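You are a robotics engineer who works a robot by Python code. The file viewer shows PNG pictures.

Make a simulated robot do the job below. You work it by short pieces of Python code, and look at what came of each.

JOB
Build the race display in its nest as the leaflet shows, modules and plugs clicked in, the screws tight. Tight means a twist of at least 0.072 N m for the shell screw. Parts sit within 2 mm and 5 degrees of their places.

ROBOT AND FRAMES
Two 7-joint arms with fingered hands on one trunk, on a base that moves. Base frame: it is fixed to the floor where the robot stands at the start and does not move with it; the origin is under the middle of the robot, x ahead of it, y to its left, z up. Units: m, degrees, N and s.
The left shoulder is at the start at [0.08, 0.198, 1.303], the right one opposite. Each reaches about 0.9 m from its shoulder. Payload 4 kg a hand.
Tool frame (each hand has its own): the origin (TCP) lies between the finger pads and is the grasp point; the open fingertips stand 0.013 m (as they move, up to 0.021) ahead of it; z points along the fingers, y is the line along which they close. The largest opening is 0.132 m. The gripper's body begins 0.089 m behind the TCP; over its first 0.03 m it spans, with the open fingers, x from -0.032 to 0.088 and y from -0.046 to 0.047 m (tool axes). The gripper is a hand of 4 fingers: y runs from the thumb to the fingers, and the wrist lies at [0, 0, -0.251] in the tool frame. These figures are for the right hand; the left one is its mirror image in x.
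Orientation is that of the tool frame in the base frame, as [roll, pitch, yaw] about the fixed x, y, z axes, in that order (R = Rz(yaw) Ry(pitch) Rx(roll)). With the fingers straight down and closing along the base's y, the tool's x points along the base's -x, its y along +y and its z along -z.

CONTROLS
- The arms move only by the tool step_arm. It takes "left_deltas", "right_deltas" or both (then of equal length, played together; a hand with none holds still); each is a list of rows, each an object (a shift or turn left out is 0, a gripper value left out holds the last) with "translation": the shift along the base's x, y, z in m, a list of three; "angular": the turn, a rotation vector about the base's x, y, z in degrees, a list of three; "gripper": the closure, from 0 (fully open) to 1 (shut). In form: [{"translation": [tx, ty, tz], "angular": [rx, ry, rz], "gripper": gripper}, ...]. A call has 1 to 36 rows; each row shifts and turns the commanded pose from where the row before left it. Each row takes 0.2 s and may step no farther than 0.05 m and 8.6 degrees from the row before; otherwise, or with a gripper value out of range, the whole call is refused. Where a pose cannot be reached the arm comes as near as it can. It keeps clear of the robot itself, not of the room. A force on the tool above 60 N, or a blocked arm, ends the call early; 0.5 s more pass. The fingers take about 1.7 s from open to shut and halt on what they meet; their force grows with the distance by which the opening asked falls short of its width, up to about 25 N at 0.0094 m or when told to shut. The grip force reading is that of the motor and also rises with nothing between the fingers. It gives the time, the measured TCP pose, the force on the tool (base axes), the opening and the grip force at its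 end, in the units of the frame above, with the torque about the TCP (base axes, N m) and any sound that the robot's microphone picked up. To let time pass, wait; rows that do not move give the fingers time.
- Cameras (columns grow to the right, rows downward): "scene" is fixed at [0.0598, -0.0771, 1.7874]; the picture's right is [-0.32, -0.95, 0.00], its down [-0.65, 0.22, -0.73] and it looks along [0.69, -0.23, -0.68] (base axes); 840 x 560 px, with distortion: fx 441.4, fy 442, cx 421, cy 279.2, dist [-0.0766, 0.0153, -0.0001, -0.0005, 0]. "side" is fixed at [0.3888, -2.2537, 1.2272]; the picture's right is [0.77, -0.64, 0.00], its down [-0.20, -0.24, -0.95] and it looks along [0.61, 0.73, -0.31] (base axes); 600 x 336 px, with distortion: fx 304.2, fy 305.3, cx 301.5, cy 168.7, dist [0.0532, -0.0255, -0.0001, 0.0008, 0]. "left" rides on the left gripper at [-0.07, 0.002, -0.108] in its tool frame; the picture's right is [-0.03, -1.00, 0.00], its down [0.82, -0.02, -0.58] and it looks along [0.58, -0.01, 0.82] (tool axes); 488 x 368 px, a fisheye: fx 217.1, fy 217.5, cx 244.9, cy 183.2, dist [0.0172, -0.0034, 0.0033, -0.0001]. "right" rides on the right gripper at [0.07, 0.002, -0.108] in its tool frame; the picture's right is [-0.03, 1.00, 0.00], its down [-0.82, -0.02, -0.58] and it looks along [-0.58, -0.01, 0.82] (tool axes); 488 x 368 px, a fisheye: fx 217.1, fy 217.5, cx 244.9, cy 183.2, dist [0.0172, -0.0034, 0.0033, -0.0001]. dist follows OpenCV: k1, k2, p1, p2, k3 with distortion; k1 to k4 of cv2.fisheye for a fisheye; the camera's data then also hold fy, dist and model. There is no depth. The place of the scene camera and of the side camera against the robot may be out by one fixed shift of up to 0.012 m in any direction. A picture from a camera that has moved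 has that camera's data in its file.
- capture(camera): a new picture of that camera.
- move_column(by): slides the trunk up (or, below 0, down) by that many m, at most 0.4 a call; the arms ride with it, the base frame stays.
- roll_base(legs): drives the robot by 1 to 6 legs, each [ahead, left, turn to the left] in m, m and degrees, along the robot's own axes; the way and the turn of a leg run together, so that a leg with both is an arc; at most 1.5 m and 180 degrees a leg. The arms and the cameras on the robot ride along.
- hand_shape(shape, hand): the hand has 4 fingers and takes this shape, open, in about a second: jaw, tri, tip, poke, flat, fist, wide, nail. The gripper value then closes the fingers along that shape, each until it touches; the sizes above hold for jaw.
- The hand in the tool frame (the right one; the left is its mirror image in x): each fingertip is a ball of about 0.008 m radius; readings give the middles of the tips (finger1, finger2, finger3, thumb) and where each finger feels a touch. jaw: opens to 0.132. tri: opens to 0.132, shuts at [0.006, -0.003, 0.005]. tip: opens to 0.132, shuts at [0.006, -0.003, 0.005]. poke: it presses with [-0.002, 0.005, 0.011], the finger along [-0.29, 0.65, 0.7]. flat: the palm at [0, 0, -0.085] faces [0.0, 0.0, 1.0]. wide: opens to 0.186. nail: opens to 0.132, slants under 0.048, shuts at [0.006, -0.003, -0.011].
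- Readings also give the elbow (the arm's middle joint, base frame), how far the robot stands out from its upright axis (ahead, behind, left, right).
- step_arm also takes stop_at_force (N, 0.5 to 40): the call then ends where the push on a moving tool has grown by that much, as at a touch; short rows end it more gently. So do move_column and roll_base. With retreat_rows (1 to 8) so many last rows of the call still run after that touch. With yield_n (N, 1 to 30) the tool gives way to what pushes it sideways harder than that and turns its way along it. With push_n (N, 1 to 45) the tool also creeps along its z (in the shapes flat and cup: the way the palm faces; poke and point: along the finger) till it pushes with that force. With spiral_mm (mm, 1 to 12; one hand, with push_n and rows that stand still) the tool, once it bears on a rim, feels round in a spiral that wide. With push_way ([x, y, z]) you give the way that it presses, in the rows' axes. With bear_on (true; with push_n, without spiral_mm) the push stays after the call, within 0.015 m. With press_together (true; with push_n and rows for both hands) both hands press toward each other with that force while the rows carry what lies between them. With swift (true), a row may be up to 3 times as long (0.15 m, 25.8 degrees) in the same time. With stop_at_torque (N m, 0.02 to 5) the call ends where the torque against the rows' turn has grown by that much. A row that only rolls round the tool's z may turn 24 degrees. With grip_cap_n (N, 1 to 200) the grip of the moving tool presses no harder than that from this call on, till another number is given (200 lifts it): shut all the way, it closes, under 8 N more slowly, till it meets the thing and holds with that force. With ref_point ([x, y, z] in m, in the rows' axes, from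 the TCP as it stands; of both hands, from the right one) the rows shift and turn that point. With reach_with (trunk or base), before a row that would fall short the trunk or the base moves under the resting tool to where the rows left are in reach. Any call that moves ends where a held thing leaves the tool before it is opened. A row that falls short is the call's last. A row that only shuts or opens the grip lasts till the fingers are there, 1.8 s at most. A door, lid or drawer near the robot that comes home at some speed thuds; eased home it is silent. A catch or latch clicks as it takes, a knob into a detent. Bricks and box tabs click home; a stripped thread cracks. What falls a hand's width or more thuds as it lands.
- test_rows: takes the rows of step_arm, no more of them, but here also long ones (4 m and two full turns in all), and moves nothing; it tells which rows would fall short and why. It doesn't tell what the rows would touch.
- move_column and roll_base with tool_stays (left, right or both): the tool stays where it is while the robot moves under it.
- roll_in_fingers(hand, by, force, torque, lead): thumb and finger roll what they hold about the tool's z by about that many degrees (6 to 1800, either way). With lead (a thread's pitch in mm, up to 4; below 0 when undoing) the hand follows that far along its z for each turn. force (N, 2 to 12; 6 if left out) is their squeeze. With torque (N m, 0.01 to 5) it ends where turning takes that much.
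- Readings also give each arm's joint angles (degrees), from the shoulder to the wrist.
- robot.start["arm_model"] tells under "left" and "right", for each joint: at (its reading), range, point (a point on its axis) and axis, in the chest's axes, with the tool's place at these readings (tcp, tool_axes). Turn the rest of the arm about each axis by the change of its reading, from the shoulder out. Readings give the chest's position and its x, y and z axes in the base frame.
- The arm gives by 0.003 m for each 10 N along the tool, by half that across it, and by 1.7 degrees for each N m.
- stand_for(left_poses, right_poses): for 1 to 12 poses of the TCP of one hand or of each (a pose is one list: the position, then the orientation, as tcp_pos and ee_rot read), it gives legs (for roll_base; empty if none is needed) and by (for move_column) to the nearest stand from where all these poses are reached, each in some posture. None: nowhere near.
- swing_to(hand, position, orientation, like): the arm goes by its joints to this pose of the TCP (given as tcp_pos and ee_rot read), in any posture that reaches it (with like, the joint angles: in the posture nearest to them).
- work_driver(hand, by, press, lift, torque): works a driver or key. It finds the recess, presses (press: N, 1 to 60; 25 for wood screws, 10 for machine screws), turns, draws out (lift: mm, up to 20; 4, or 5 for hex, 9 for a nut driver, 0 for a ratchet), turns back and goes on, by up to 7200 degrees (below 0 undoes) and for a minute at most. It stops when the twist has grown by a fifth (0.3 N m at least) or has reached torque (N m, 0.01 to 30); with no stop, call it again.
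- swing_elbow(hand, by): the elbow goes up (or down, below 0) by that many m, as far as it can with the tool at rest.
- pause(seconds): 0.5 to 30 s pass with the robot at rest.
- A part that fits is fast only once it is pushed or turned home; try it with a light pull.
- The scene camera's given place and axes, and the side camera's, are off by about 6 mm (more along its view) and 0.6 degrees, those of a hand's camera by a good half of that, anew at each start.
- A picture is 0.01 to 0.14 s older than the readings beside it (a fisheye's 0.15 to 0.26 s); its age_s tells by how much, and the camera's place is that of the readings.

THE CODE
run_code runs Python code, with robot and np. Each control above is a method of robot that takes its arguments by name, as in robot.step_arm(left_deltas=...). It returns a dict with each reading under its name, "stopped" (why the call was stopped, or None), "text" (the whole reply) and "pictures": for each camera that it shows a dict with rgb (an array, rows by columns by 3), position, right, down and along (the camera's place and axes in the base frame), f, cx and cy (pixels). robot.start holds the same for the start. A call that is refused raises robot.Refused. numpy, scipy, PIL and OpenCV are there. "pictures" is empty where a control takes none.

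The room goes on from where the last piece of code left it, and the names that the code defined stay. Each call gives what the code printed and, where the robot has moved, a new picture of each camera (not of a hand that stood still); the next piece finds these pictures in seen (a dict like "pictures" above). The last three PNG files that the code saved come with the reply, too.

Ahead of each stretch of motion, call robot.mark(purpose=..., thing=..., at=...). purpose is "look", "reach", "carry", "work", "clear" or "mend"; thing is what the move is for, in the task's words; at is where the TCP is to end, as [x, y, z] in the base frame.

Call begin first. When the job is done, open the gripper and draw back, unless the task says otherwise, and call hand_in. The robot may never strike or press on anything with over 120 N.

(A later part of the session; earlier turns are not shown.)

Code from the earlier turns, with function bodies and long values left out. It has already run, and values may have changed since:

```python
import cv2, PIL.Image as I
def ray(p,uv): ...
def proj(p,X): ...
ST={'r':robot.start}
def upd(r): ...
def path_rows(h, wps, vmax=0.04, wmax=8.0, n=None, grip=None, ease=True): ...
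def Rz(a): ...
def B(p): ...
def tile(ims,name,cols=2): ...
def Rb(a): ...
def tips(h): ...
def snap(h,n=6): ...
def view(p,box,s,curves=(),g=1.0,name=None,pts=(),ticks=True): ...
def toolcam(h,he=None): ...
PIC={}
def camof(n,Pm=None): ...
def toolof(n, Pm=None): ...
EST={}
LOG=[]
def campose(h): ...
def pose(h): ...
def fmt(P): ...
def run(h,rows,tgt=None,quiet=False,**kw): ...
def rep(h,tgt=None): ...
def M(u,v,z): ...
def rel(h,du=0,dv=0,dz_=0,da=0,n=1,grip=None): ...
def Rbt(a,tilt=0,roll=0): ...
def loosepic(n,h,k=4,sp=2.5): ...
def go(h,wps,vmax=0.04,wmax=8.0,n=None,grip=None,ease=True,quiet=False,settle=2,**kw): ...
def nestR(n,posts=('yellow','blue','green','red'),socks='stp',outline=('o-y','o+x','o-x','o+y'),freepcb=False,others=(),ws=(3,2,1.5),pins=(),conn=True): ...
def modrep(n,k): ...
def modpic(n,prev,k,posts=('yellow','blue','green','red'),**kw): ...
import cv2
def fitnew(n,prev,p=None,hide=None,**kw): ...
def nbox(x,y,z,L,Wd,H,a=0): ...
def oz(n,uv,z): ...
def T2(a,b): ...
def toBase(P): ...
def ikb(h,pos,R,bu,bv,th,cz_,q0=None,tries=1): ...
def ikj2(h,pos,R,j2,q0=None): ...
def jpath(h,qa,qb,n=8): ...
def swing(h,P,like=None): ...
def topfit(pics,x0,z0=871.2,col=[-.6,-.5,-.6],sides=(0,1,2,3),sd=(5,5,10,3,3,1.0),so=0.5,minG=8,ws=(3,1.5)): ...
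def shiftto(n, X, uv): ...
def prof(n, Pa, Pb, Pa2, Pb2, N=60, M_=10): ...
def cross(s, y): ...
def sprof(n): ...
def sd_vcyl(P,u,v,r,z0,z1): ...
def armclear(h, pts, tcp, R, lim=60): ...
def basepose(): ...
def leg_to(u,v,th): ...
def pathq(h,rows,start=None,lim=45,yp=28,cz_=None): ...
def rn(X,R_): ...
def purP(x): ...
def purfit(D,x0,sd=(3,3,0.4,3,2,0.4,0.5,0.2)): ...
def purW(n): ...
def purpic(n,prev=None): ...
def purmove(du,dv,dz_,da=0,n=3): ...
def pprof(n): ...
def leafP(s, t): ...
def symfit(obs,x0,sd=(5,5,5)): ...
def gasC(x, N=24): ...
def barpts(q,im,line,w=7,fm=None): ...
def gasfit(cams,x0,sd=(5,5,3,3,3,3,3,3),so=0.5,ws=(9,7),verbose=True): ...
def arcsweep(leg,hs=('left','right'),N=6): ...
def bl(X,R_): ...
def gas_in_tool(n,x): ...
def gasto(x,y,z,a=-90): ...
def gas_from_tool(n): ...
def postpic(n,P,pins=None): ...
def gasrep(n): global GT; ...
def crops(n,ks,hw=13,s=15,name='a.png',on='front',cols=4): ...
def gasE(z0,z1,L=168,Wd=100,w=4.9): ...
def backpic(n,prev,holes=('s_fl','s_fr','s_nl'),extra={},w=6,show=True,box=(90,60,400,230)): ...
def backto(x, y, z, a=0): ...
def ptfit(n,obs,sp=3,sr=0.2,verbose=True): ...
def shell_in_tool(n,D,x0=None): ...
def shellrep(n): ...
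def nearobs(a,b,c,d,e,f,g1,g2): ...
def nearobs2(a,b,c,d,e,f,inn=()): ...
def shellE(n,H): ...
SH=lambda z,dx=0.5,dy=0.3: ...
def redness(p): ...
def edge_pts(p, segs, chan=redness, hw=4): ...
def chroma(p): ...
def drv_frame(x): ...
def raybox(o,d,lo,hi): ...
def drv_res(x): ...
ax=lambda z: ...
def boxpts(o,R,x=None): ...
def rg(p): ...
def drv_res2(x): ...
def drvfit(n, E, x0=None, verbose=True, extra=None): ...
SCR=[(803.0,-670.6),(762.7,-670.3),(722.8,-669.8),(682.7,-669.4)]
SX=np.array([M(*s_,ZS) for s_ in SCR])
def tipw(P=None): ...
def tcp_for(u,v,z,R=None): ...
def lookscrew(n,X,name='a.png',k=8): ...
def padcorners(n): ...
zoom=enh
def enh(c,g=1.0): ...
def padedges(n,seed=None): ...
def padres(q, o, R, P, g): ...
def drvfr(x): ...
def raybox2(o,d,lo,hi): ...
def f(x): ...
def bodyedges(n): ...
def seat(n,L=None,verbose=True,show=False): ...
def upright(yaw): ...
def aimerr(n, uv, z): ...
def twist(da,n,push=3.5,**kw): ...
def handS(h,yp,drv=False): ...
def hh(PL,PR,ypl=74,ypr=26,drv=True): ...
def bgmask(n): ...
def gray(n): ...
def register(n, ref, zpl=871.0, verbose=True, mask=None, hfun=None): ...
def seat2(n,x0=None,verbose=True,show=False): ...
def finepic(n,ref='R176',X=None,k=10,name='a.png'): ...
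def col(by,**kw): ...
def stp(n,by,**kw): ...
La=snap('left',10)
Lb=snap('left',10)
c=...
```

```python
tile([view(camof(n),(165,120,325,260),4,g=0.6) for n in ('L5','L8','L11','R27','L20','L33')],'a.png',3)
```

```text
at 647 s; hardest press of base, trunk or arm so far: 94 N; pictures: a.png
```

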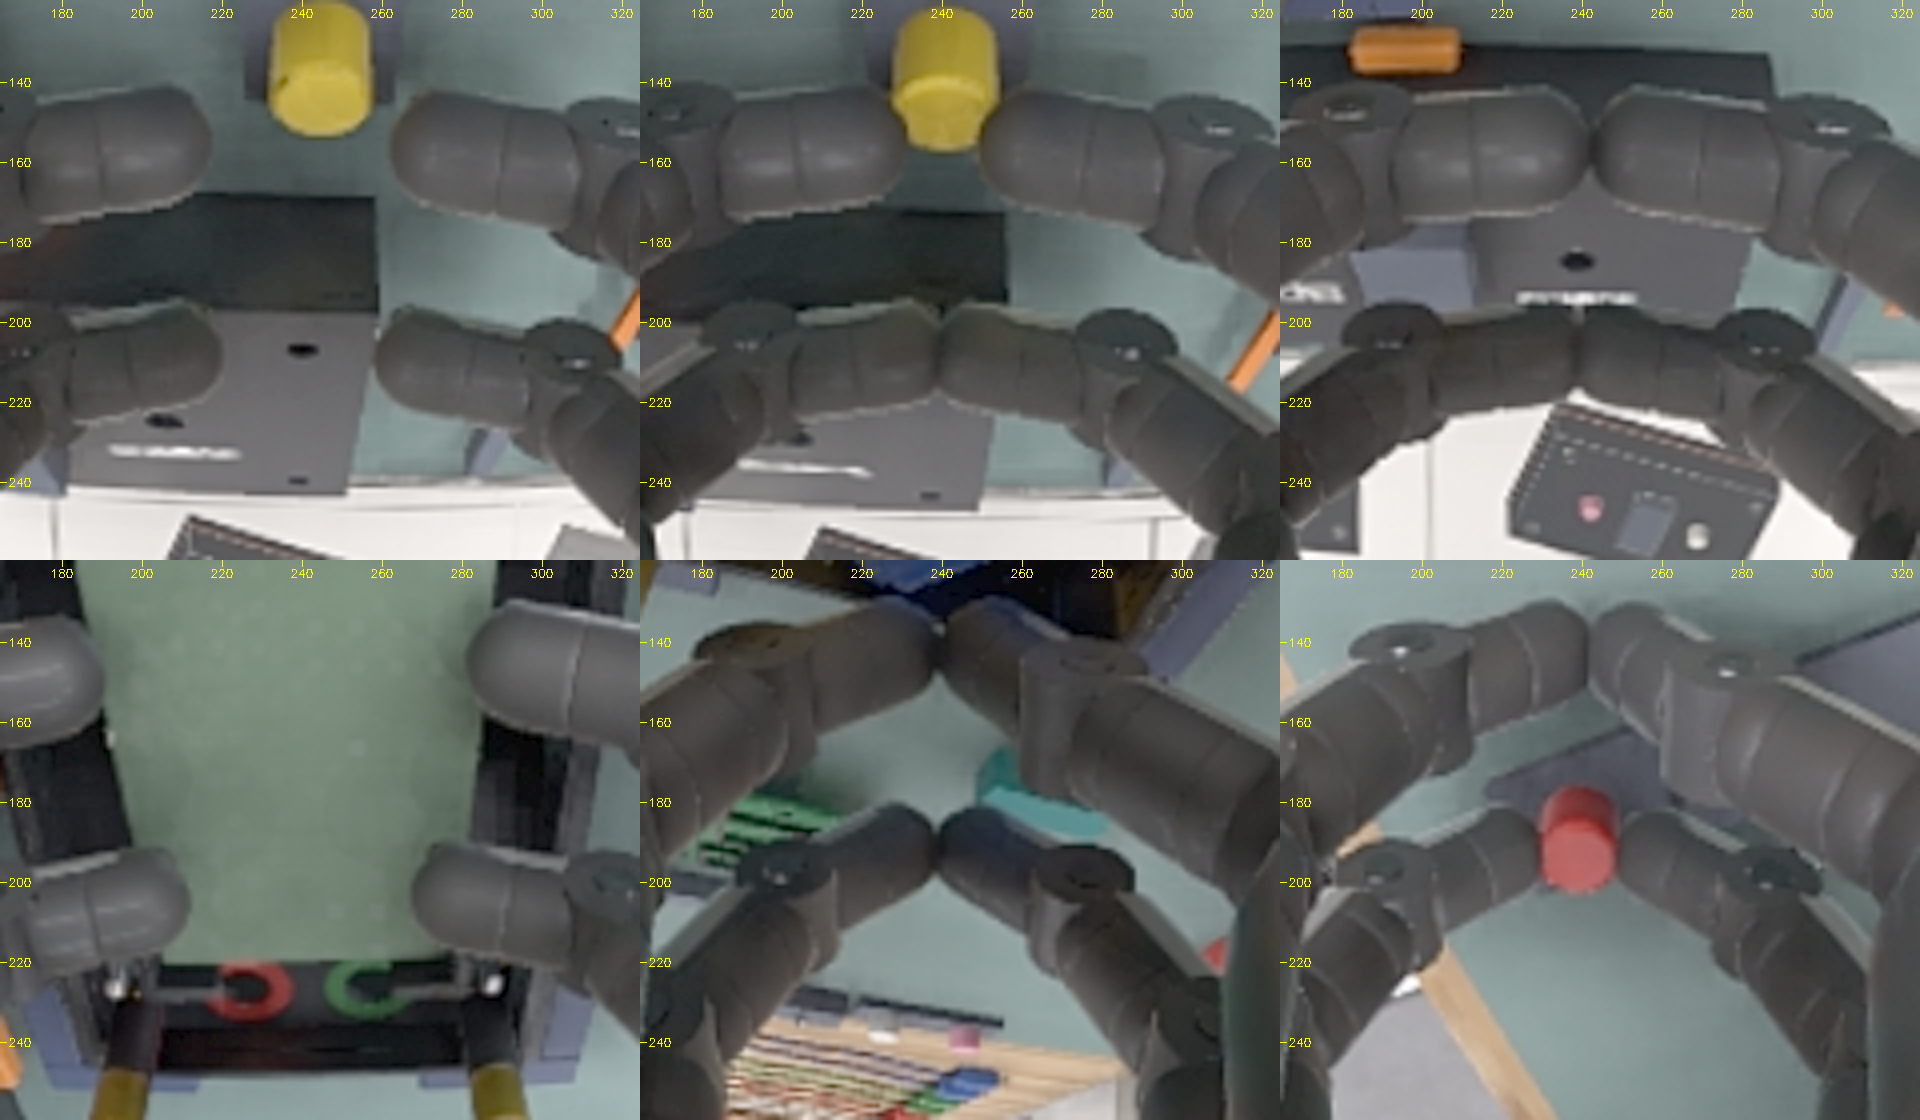

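```python
names=[n for n in PIC if n.startswith('L')]
ims=[]
for n in names[:2]+names[36:60]:
    im=cv2.resize(PIC[n]['rgb'],None,fx=0.6,fy=0.6,interpolation=cv2.INTER_AREA).copy(); cv2.putText(im,n,(5,15),0,0.5,(255,255,0)); ims.append(im)
tile(ims,'a.png',6)
ims=[]
for n in [f'R{i}' for i in range(46,60)]:
    if n in PIC:
        im=cv2.resize(PIC[n]['rgb'],None,fx=0.6,fy=0.6,interpolation=cv2.INTER_AREA).copy(); cv2.putText(im,n,(5,15),0,0.5,(255,255,0)); ims.append(im)
tile(ims,'b.png',6)
```

```text
at 647 s; hardest press of base, trunk or arm so far: 94 N; pictures: a.png, b.png
```

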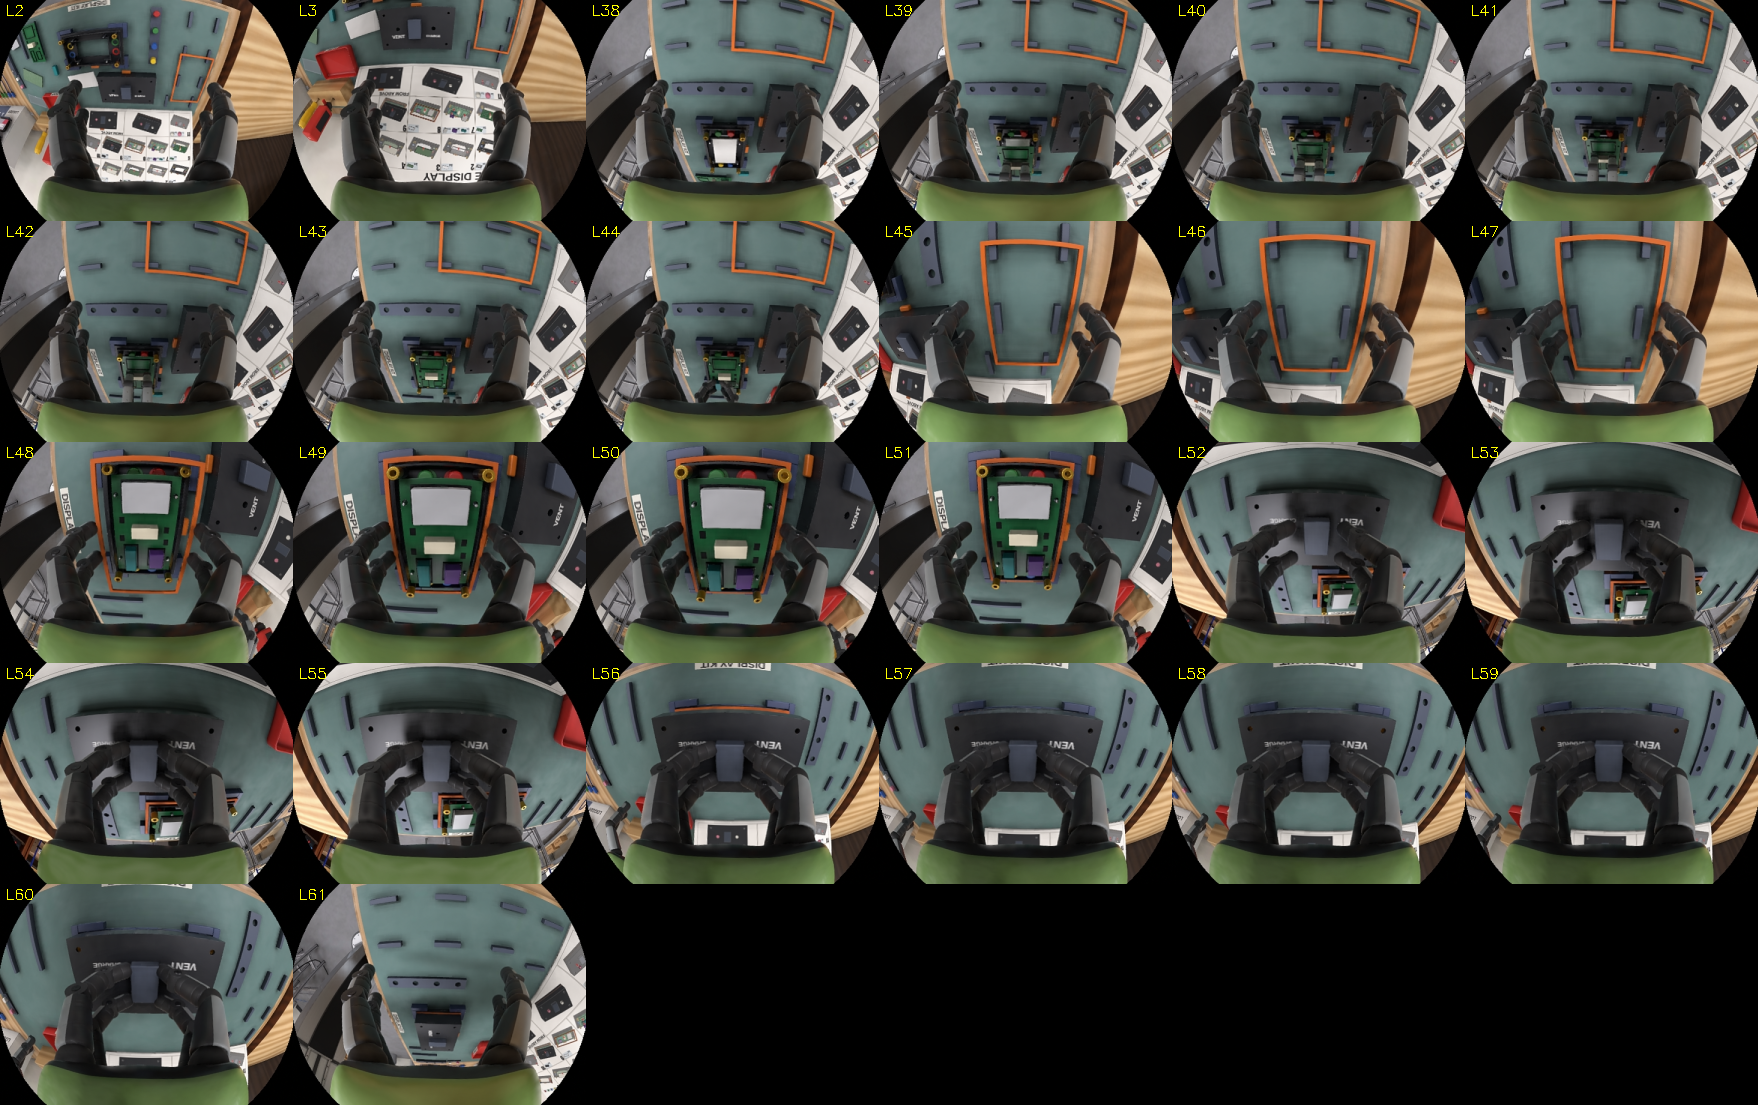

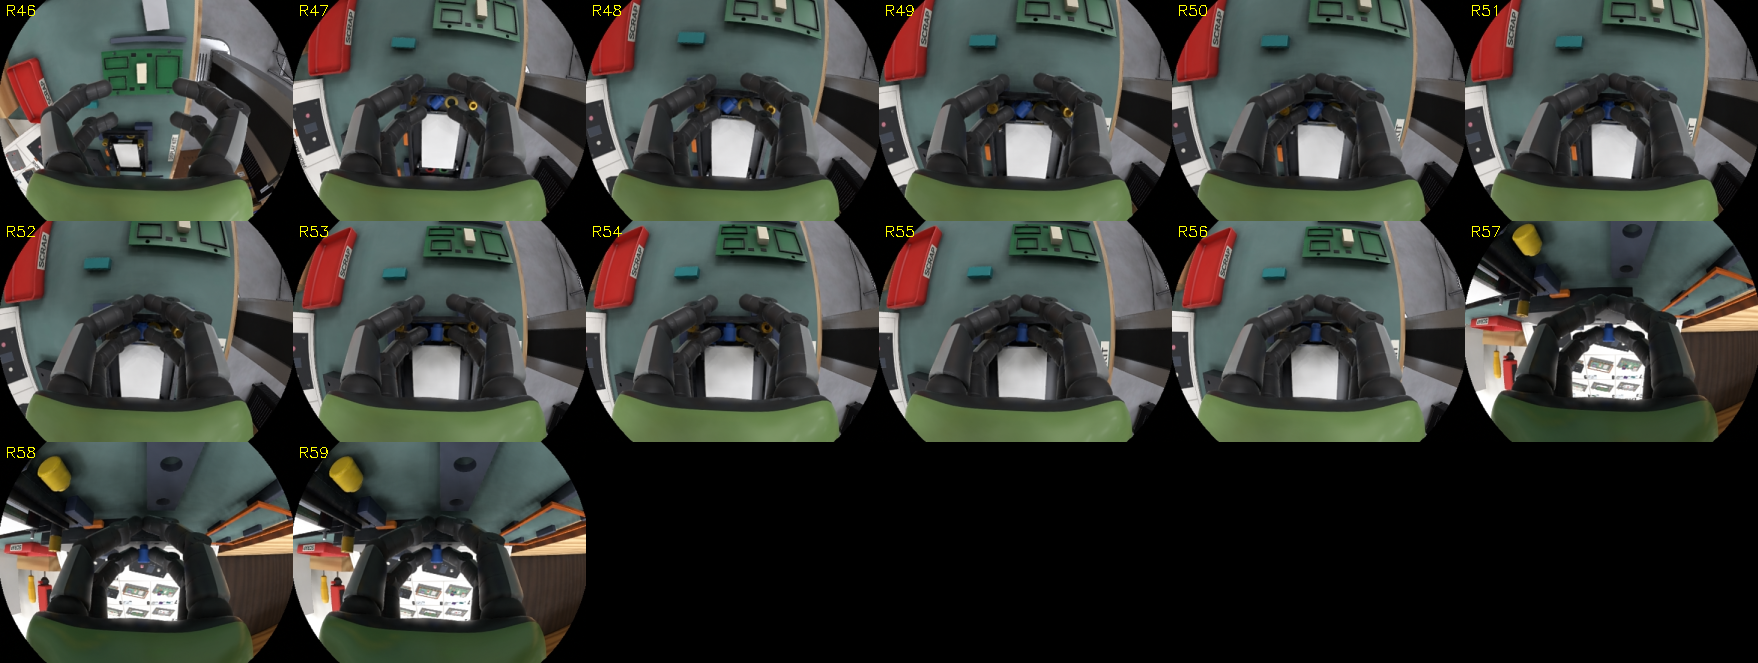

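```python
def zz(n,box,s,lo=20,hi=150):
    im=zoom(PIC[n],box,s,lo,hi); q=toolcam(PIC[n]['hand'])
    for T in PIC[n]['tips']:
        uv=(proj(q,T)[0]-box[:2]+0.5)*s; r_=0.008/np.linalg.norm(T-q['position'])*q['f']*s
        cv2.circle(im,tuple(np.round(uv).astype(int)),int(r_),(0,255,0),1,cv2.LINE_AA)
    return im
tile([zz('L5',(185,185,295,230),8),zz('L8',(185,185,295,230),8),zz('L5',(185,135,295,180),8),zz('L11',(185,135,295,180),8),zz('L20',(185,170,295,215),8),zz('L20',(185,120,295,165),8)],'a.png',2)
```

```text
at 647 s; hardest press of base, trunk or arm so far: 94 N; pictures: a.png
```

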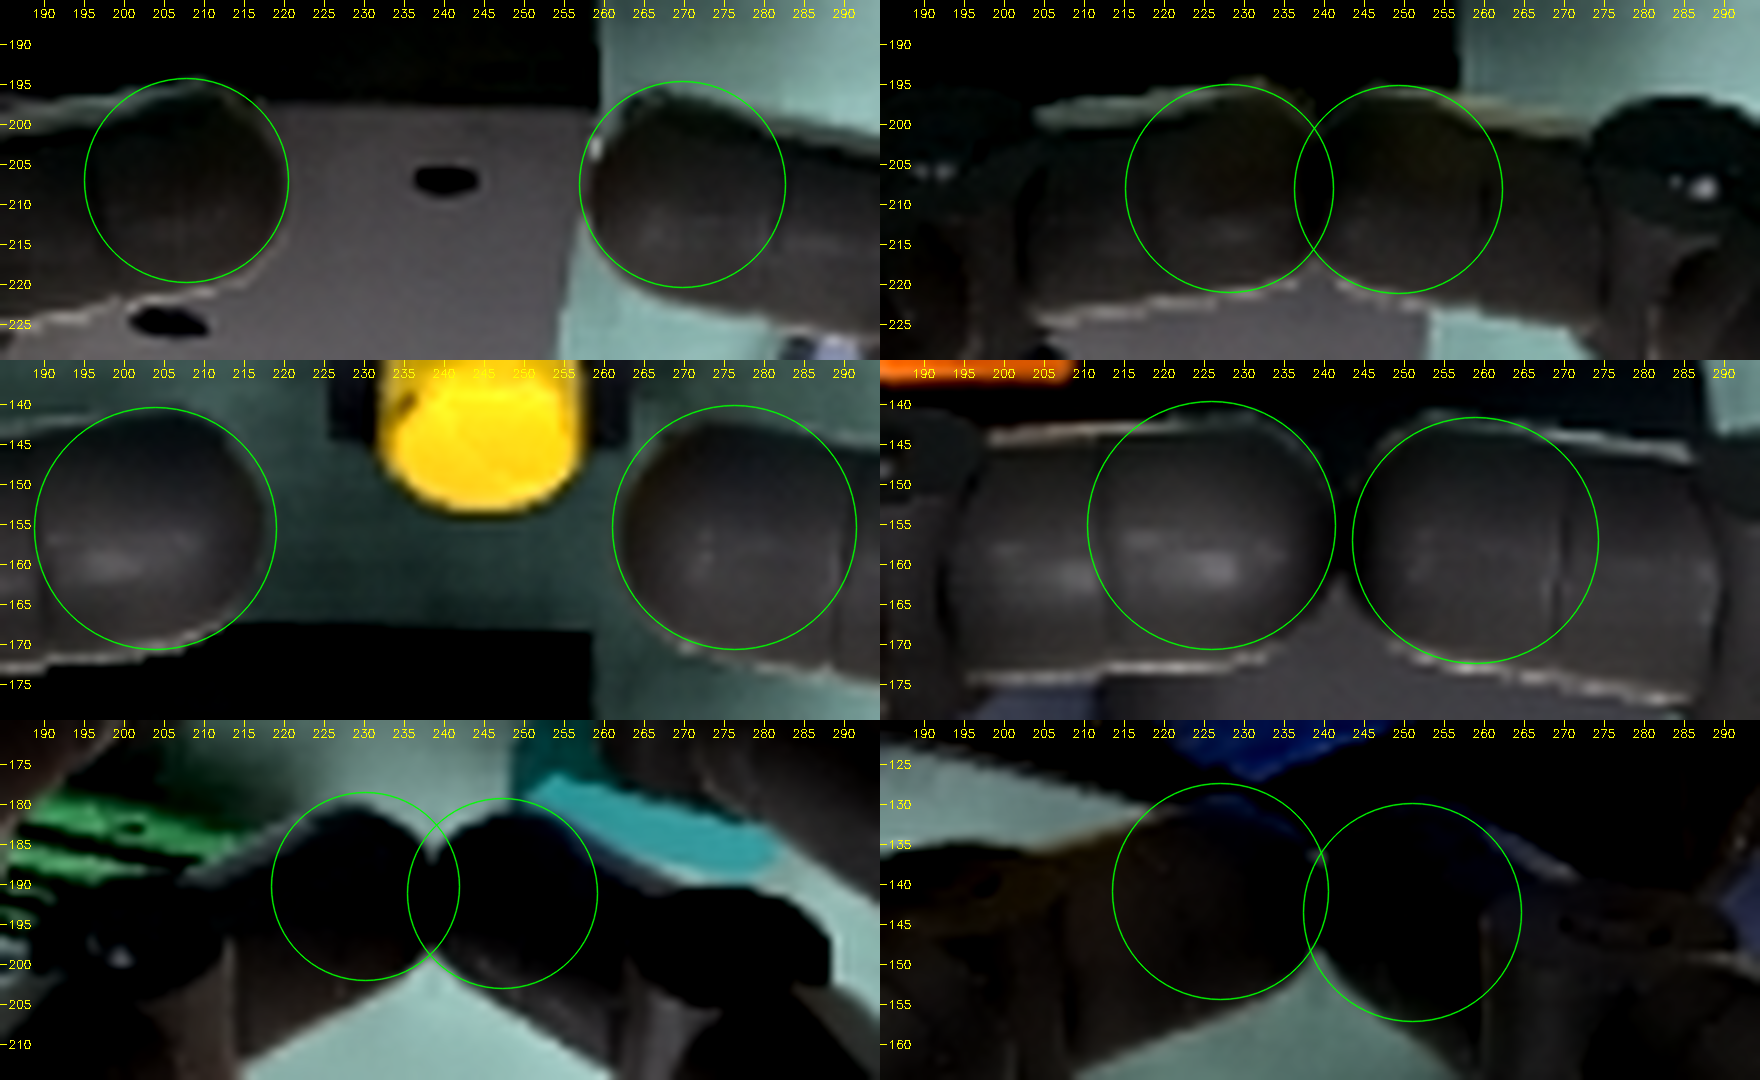

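```python
cz0=B(np.array(ST['r']['chest position']))[2]*1000; print(cz0,basepose())
for st in ((259,-510,-10),(262,-490,-13),(275,-480,-13)):
    print('stand',st,'L shoulder',np.round(np.array(st[:2])+(Rz(st[2])@[78,197,0])[:2]),'R',np.round(np.array(st[:2])+(Rz(st[2])@[78,-197,0])[:2]))
    q=[0,0,50,60,130,140,30]
    for P in ((665,-669,880),(785,-670,880),(785,-670,950),(722,-376,925),(723,-235,925),(723,-235,955),(796,-235,925)):
        q,e,pts=ikb('left',M(*P),Rb(0),st[0]+6,st[1],st[2],cz0,q0=q,tries=1); print('  ',P,q,e)
```

```text
1406.1 (np.float64(284.29737797731457), np.float64(-358.13658131392265), -12.8)
stand (259, -510, -10) L shoulder [ 370. -330.] R [ 302. -718.]
   (665, -669, 880) [-40, 4, 32, 62, 138, 121, 98] 0.0
   (785, -670, 880) [-30, 37, -1, 56, 143, 112, 93] 0.0
   (785, -670, 950) [-30, 33, 8, 63, 132, 131, 82] 0.0
   (722, -376, 925) [2, -20, 46, 82, 127, 139, 44] 0.0
   (723, -235, 925) [25, -20, 49, 78, 128, 137, 23] 0.0
   (723, -235, 955) [25, -25, 63, 71, 127, 139, 22] 0.0
   (796, -235, 925) [23, -6, 50, 59, 134, 129, 31] 0.0
stand (262, -490, -13) L shoulder [ 382. -316.] R [ 294. -699.]
   (665, -669, 880) [-39, 5, 31, 62, 138, 121, 100] 0.0
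   (785, -670, 880) [-29, 37, -1, 57, 143, 113, 95] 0.0
   (785, -670, 950) [-29, 33, 8, 63, 132, 131, 84] 0.0
   (722, -376, 925) [3, -22, 47, 84, 127, 139, 47] 0.0
   (723, -235, 925) [26, -23, 50, 80, 128, 137, 25] 0.0
   (723, -235, 955) [26, -29, 65, 73, 127, 139, 23] 0.0
   (796, -235, 925) [24, -10, 52, 61, 133, 130, 32] 0.0
stand (275, -480, -13) L shoulder [ 395. -306.] R [ 307. -689.]
   (665, -669, 880) [-41, 5, 31, 62, 138, 121, 102] 0.0
   (785, -670, 880) [-31, 36, -1, 58, 143, 113, 96] 0.0
   (785, -670, 950) [-31, 32, 8, 64, 132, 132, 85] 0.0
   (722, -376, 925) [0, -25, 48, 85, 127, 139, 49] 0.0
   (723, -235, 925) [25, -27, 52, 82, 128, 137, 26] 0.0
   (723, -235, 955) [25, -33, 66, 76, 127, 139, 25] 0.0
   (796, -235, 925) [23, -14, 54, 63, 133, 131, 33] 0.0
at 647 s; hardest press of base, trunk or arm so far: 94 N; pictures: none, as the robot has not moved
```

```python
LSTAND=(255,-505,-8)
p,R=pose('right'); leg=leg_to(*LSTAND)
robot.mark(purpose='clear',thing='electric screwdriver, held aside while the left hand sets the screws',at=M(790,-900,1068).tolist())
wps=[(p+M(0,0,18),None),(M(790,-790,1068),upright(212))]
rows=path_rows('right',wps,vmax=0.03); pathq('right',rows)
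r=go('right',wps,vmax=0.03,settle=0); arcsweep(leg)
```

```text
0 [802, -671, 1036] [-1, 8, 64, 36, 127, 139, -17] 0.0
   3 [794, -749, 1058] [8, 13, 66, 28, 127, 139, -19] 0.0
   5 [790, -790, 1068] [12, 18, 63, 27, 127, 139, -21] 0.0
arm {} hand {}
t=649.0 right cam [ 790.7 -792.3 1070.8] [-148.42   -0.17   -0.25] | read [ 789.8 -793.  1068.5] [-148.4   -0.1   -0.1] | aim [ 790. -790. 1068.] [-148.      0.     -0.35]
   F [ 0.3  0.2 -3.2] T [-0.04, 0.01, -0.04] open 0.023 grip 25.1 q [12.7, 18.6, 57.6, 35.9, 120.8, 146.9, -26.2]
   > right_touch: [[0.0143, 0.0156, 0.0047], [-0.0146, 0.0149, 0.0048], [-0.0139, -0.0134, 0.005], [0.0149, -0.0133, 0.0038]]
   > hardest press of base, trunk or arm so far: 94 N
left [([284.0, -358.0], [767.0, -66.0, 969.0]), ([279.0, -382.0], [757.0, -83.0, 969.0]), ([273.0, -407.0], [747.0, -101.0, 969.0]), ([268.0, -431.0], [738.0, -119.0, 969.0]), ([263.0, -456.0], [729.0, -137.0, 969.0]), ([259.0, -480.0], [720.0, -155.0, 969.0]), ([255.0, -505.0], [711.0, -173.0, 969.0])]
right [([284.0, -358.0], [791.0, -792.0, 1071.0]), ([279.0, -382.0], [791.0, -810.0, 1071.0]), ([273.0, -407.0], [791.0, -827.0, 1071.0]), ([268.0, -431.0], [792.0, -844.0, 1071.0]), ([263.0, -456.0], [793.0, -861.0, 1071.0]), ([259.0, -480.0], [794.0, -878.0, 1071.0]), ([255.0, -505.0], [796.0, -895.0, 1071.0])]
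at 649 s; hardest press of base, trunk or arm so far: 94 N; pictures: scene, right, side
```

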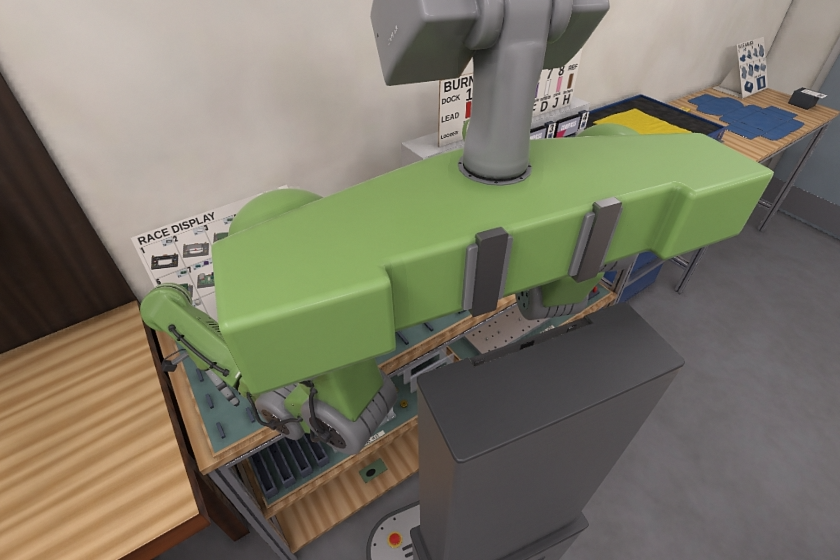

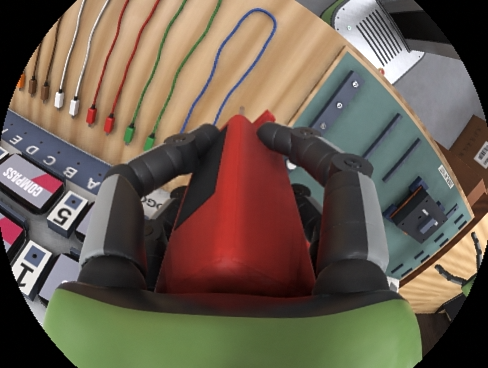

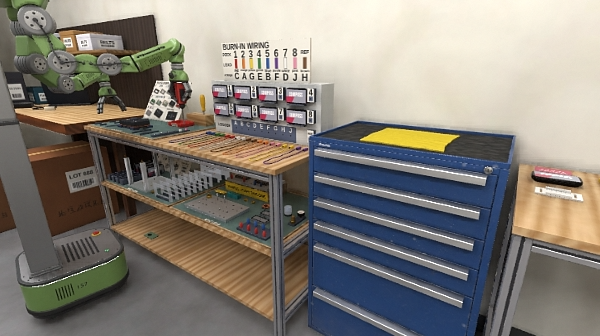

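```python
r=upd(robot.roll_base(legs=[leg])); print(r['stopped'],basepose())
robot.mark(purpose='reach',thing='screw nearest the robot',at=M(665,-669,882).tolist())
r=upd(robot.hand_shape(shape='nail',hand='left'))
for h in ('left','right'): EST[h]=campose(h); rep(h)
print(np.round(tips('left')*1000,1))
for n in ('L5','L4','R7','R11','R13','R21'): print(n,np.round(np.abs(PIC[n]['tips']).mean(0)*1000,1))
print([ (l[1] is not None) for l in LOG[-1:]])
```

```text
None (np.float64(252.31770556368105), np.float64(-504.49132347254454), -7.9)
t=652.0 left cam [ 714.  -174.1  956.6] [-84.74 -10.32  -0.03] | read [ 715.9 -174.   957.5] [-84.8 -10.5  -0. ]
   F [-0.7 -0.6 -0.1] T [0.01, 0.01, -0.03] open 0.1312 grip 0.1 q [36.7, -12.6, 52.0, 70.5, 128.4, 150.3, -81.9]
   > right_touch: [[0.0159, 0.0149, 0.0048], [-0.0151, 0.015, 0.0049], [-0.0148, -0.0141, 0.0055], [0.0152, -0.0143, 0.005]]
   > hardest press of base, trunk or arm so far: 94 N
t=652.0 right cam [ 796.4 -894.8 1070. ] [-143.74   -0.12   -0.27] | read [ 796.2 -893.7 1069.7] [-143.7   -0.1   -0.2]
   F [ 1.  -0.6 -2.6] T [0.0, 0.0, -0.01] open 0.023 grip 24.7 q [12.7, 18.5, 57.6, 36.0, 120.8, 146.9, -26.2]
   > right_touch: [[0.0159, 0.0149, 0.0048], [-0.0151, 0.015, 0.0049], [-0.0148, -0.0141, 0.0055], [0.0152, -0.0143, 0.005]]
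   > hardest press of base, trunk or arm so far: 94 N
[[-18.7  73.6   5.1]
 [ 17.8  74.1   6.2]
 [ 17.  -74.4   5.5]
 [-18.2 -74.    4.4]]
L5 [18.2 19.  10.6]
L4 [17.8 22.2 11. ]
R7 [17.9 39.2  1.4]
R11 [18.2 36.1  5.4]
R13 [18.4 31.   9.7]
R21 [17.8 34.6  6.8]
[True]
at 652 s; hardest press of base, trunk or arm so far: 94 N; pictures: scene, right, left, side
```

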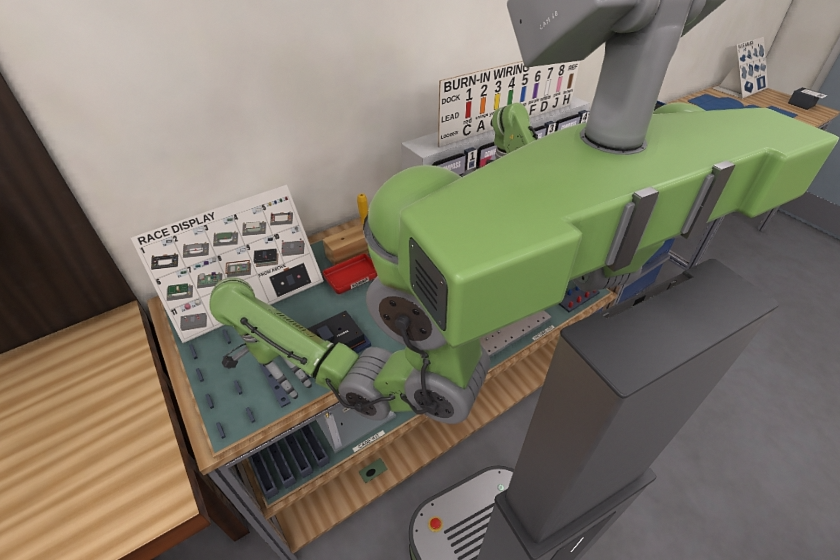

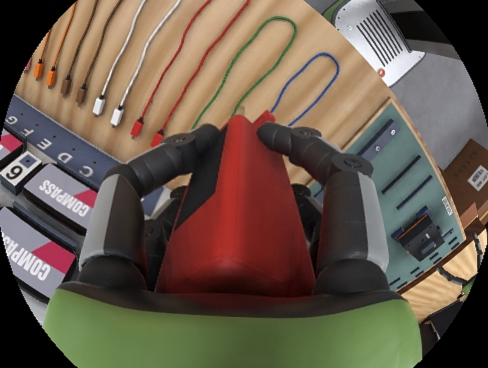

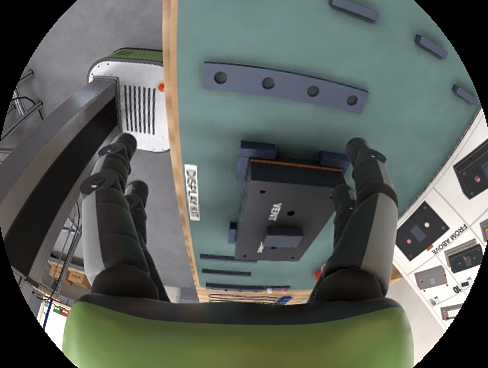

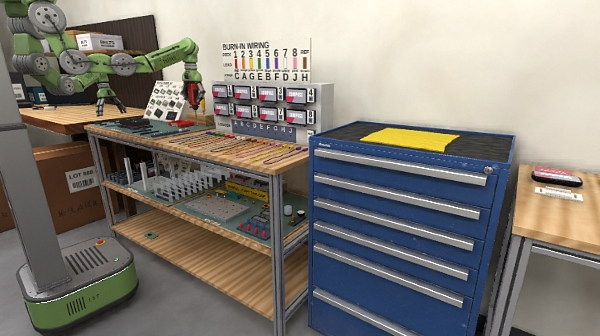

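```python
loosepic('L66','left',6)
GP=np.array([18.0,0,-11.0])*1e-3   # middle between the far pair's ball centres
def ltcp(u,v,zball,R=None):
    R=Rb(0) if R is None else R; return M(u,v,zball)-R@GP
wps=[(M(700,-430,957),Rbt(-25,-3)),(M(668,-640,925),Rb(0)),(ltcp(*SCR[3],882.1+8.9+12),Rb(0))]
rows=path_rows('left',wps,vmax=0.042); print(len(rows)); pathq('left',rows,yp=50)
r=go('left',wps,vmax=0.042,grip=0.87,grip_cap_n=5)
print(np.round(tips('left')*1000,1))
loosepic('L67','left',8); q=camof('L67'); print(np.round(proj(q,SX),1))
view(q,(180,130,300,290),6,[SX],g=0.7,name='a.png')
```

```text
15
   0 [713, -191, 957] [34, -21, 66, 60, 136, 139, -68] 0.0
   3 [708, -291, 957] [18, -28, 61, 77, 135, 138, -27] 0.0
   6 [702, -390, 957] [-2, -27, 55, 83, 129, 139, 14] 0.0
   9 [689, -503, 946] [-21, -18, 51, 78, 127, 139, 50] 0.0
   12 [671, -623, 928] [-37, 0, 38, 68, 130, 134, 82] 0.0
   14 [665, -669, 892] [-41, 9, 28, 62, 137, 123, 96] 0.0
arm {} hand {'back': (16.3, 5, 0), 'post': (26.9, 3, 0), 'silver': (34.9, 3, 0), 'board': (43.4, 3, 0), 'walls': (41.5, 3, 0), 'pin': (39.7, 4, 0), 'conn': (34.5, 4, 0), 'teal': (37.0, 5, 0), 'mat': (7.5, 14, 0)}
t=656.7 left cam [ 664.5 -669.2  891.6] [-0.08  0.02  0.07] | read [ 665.9 -670.   893.1] [-0.2  0.  -0. ] | aim [ 664.7 -669.4  892. ] [-0.  0. -0.]
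   F [-0.1 -0.4  0.7] T [-0.02, 0.03, 0.01] open 0.0167 grip 0.1 q [-41.0, 19.2, 4.6, 79.9, 132.7, 130.3, 91.6]
   > left_mean force: [0.18, -0.25, -0.27]
   > right_mean force: [-0.12, 0.12, -3.26]
   > right_touch: [[0.0149, 0.0147, 0.0048], [-0.0151, 0.0153, 0.0052], [-0.015, -0.0144, 0.0058], [0.0145, -0.0137, 0.0037]]
   > hardest press of base, trunk or arm so far: 94 N
[[-18.4  15.5 -10.5]
 [ 18.3  17.  -11.6]
 [ 17.4 -16.3 -11. ]
 [-17.1 -16.8 -11.6]]
[[237.8 281.2]
 [238.  260.3]
 [238.7 231.9]
 [239.6 191.8]]
at 657 s; hardest press of base, trunk or arm so far: 94 N; pictures: scene, left, side, a.png
```

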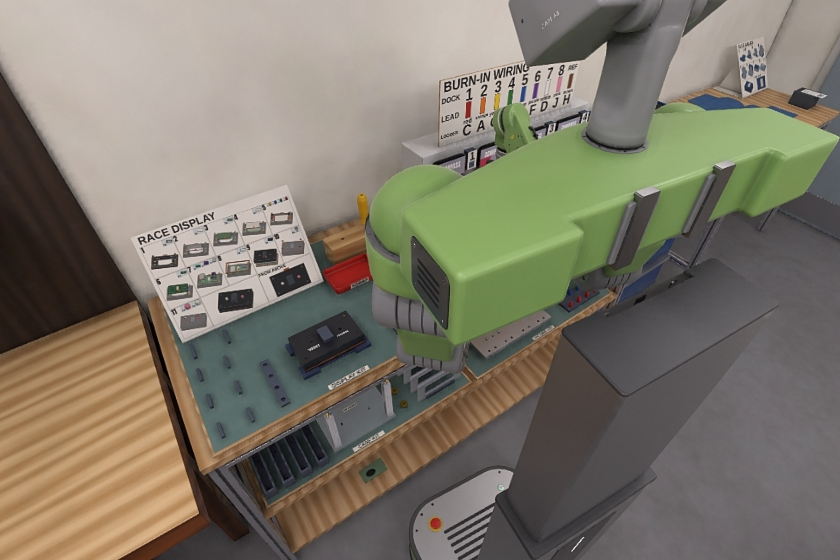

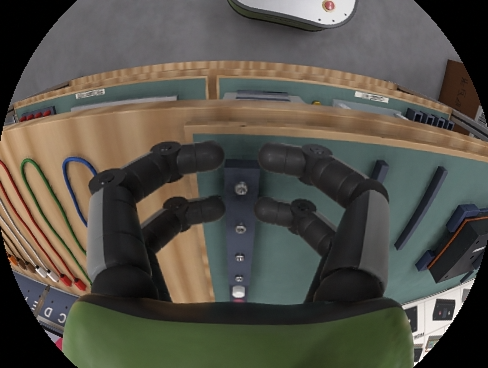

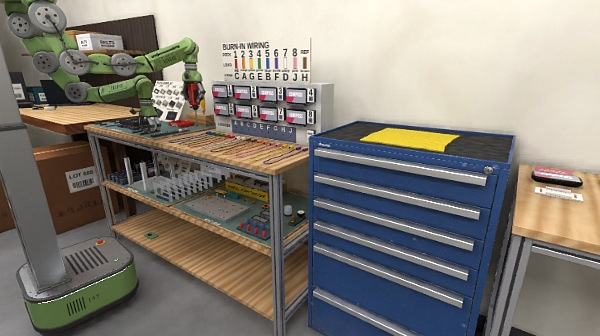

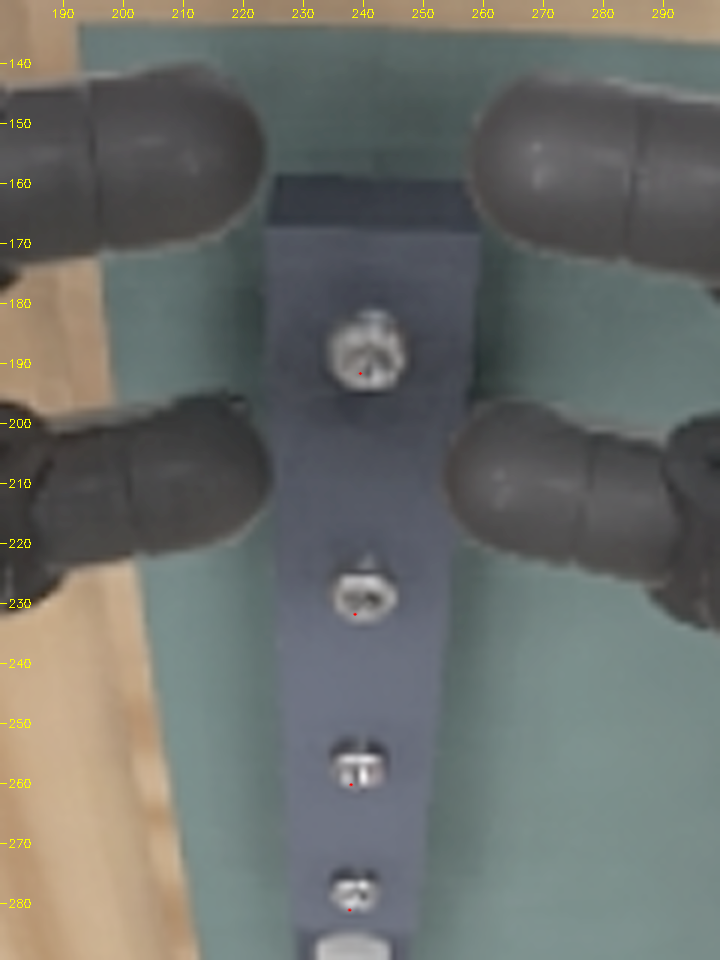

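```python
tile([zoom(PIC['L67'],(220,152,265,200),16,30,190),zoom(PIC['L67'],(220,215,265,290),10,30,200)],'a.png',2)
print([oz('R126',uv,882.1) for uv in ((333.6,26.7),(326.3,70.5))])
```

```text
[array([ 667.8, -681.2,  882.1]), array([ 667.5, -657.2,  882.1])]
at 657 s; hardest press of base, trunk or arm so far: 94 N; pictures: a.png
```

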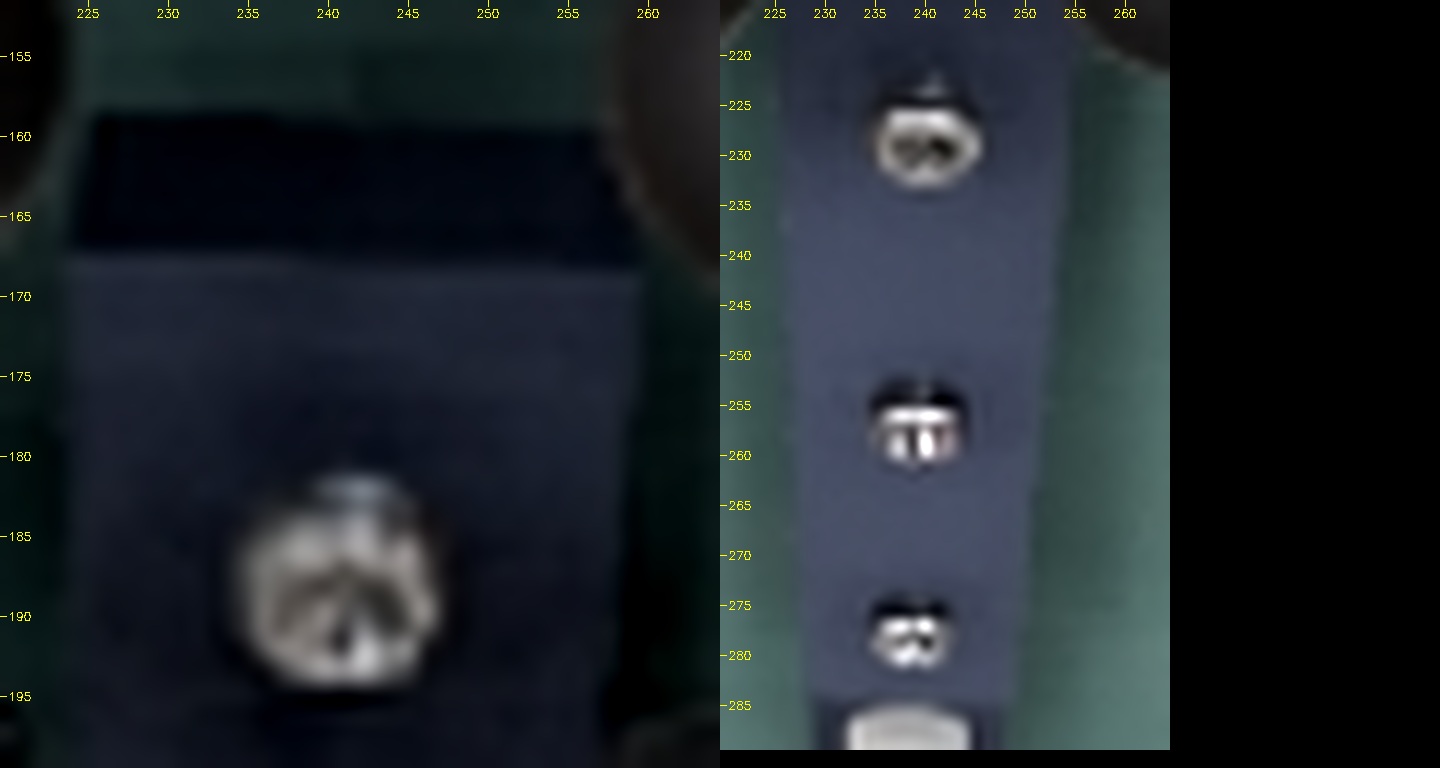

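```python
HC=[M(667.8,-681.2,882.1),M(667.5,-657.2,882.1),M(667.8,-681.2,871.2)]
ptfit('L67',[(SX[3],(240.7,189.6)),(SX[2],(239.9,229.4)),(SX[1],(239.0,258.2)),(HC[0],(224.0,167.4)),(HC[1],(259.7,168.4)),(HC[2],(225.3,158.5))])
print(fmt(pose('left')))
ql=toolcam('left'); im=zoom(PIC['L67'],(195,135,285,230),9,20,150)
for T in PIC['L67']['tips']:
    uv=(proj(ql,T)[0]-[195,135]+0.5)*9; r_=0.008/np.linalg.norm(T-ql['position'])*ql['f']*9; cv2.circle(im,tuple(np.round(uv).astype(int)),int(r_),(0,255,0),1,cv2.LINE_AA)
I.fromarray(im).save('a.png')
```

```text
L67 [ 0.07 -0.91  2.75 -0.06 -0.01  0.06] res [ 0.3 -0.1 -0.   0.1  0.  -0.2 -0.4  0.   0.3 -0.5 -0.3  0.9]
[ 664.3 -670.2  894.3] [-0.02  0.03  0.01]
at 657 s; hardest press of base, trunk or arm so far: 94 N; pictures: a.png
```

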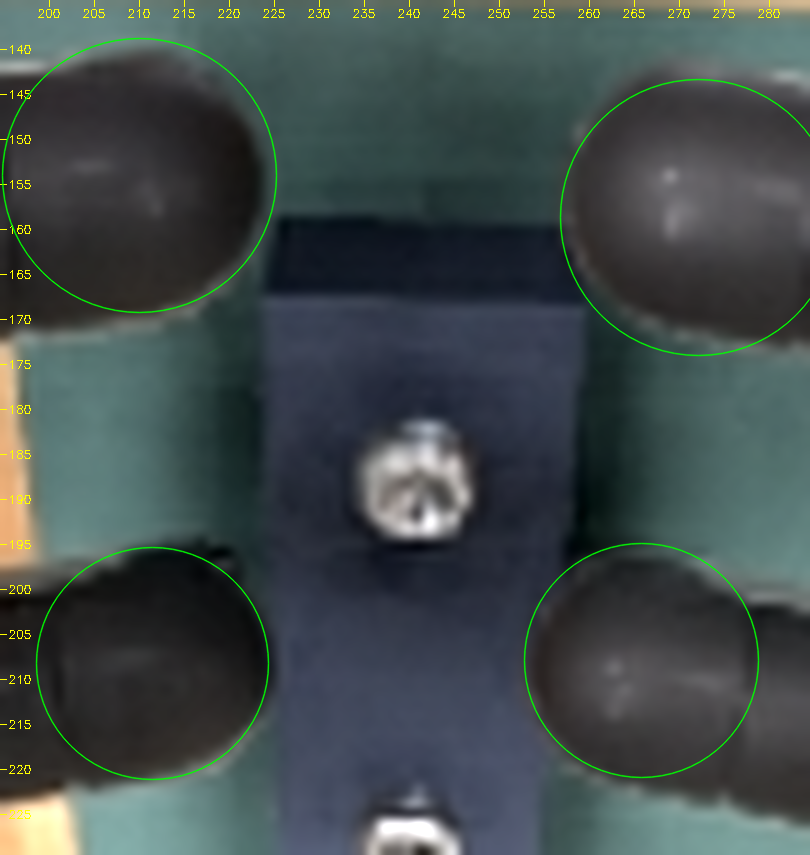

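```python
d_=ray(ql,np.array([[239.5,209.0]]))[0]; t_=(-0.011-ql['position'][2])/d_[2]; GP=ql['position']+d_*t_; print(GP*1000)
tg=ltcp(*SCR[3],882.1+8.9+2.5); print(np.round(B(tg)*1000,1))
rows=path_rows('left',[(tg,Rb(0))],vmax=0.006,grip=0.91)+rel('left',0,0,-6,n=5,grip=0.91)
r=run('left',rows,stop_at_force=2.0)
print(np.round(tips('left')*1000,1))
def lreg(n,ref,zpl=871.0,**kw):
    return register_l(n,ref,zpl,**kw)
loosepic('L68','left',8); tile([zoom(PIC['L68'],(205,160,275,290),7,20,170)],'a.png',1)
```

```text
[ 18.7923  -0.2832 -11.    ]
[ 663.9 -669.7  882.5]
t=658.8 left cam [ 663.9 -669.6  878. ] [-0.04  0.1   0.04] | read [ 664.7 -668.2  879.2] [-0.1  0.   0.1]
   F [-0.3 -0.3 -0.5] T [0.01, 0.01, 0.0] open 0.0123 grip 0.0 q [-41.1, 19.3, 3.2, 78.8, 135.2, 126.3, 94.2]
   > left_touch: [-, -, [0.0187, -0.0086, -0.0031], -]
   > right_touch: [[0.0143, 0.0151, 0.0052], [-0.015, 0.0154, 0.0052], [-0.0147, -0.0149, 0.005], [0.0143, -0.0142, 0.004]]
   > hardest press of base, trunk or arm so far: 94 N
   > stopped in row 8 (left hand): the force on the tool changed by as much as was asked; the commanded pose now lies on the row's line, as far along as the tool got
[[-18.1  13.7 -11. ]
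 [ 17.9  14.  -11.1]
 [ 17.2 -13.4 -10.8]
 [-17.9 -13.3 -11.1]]
at 659 s; hardest press of base, trunk or arm so far: 94 N; pictures: scene, left, side, a.png
```

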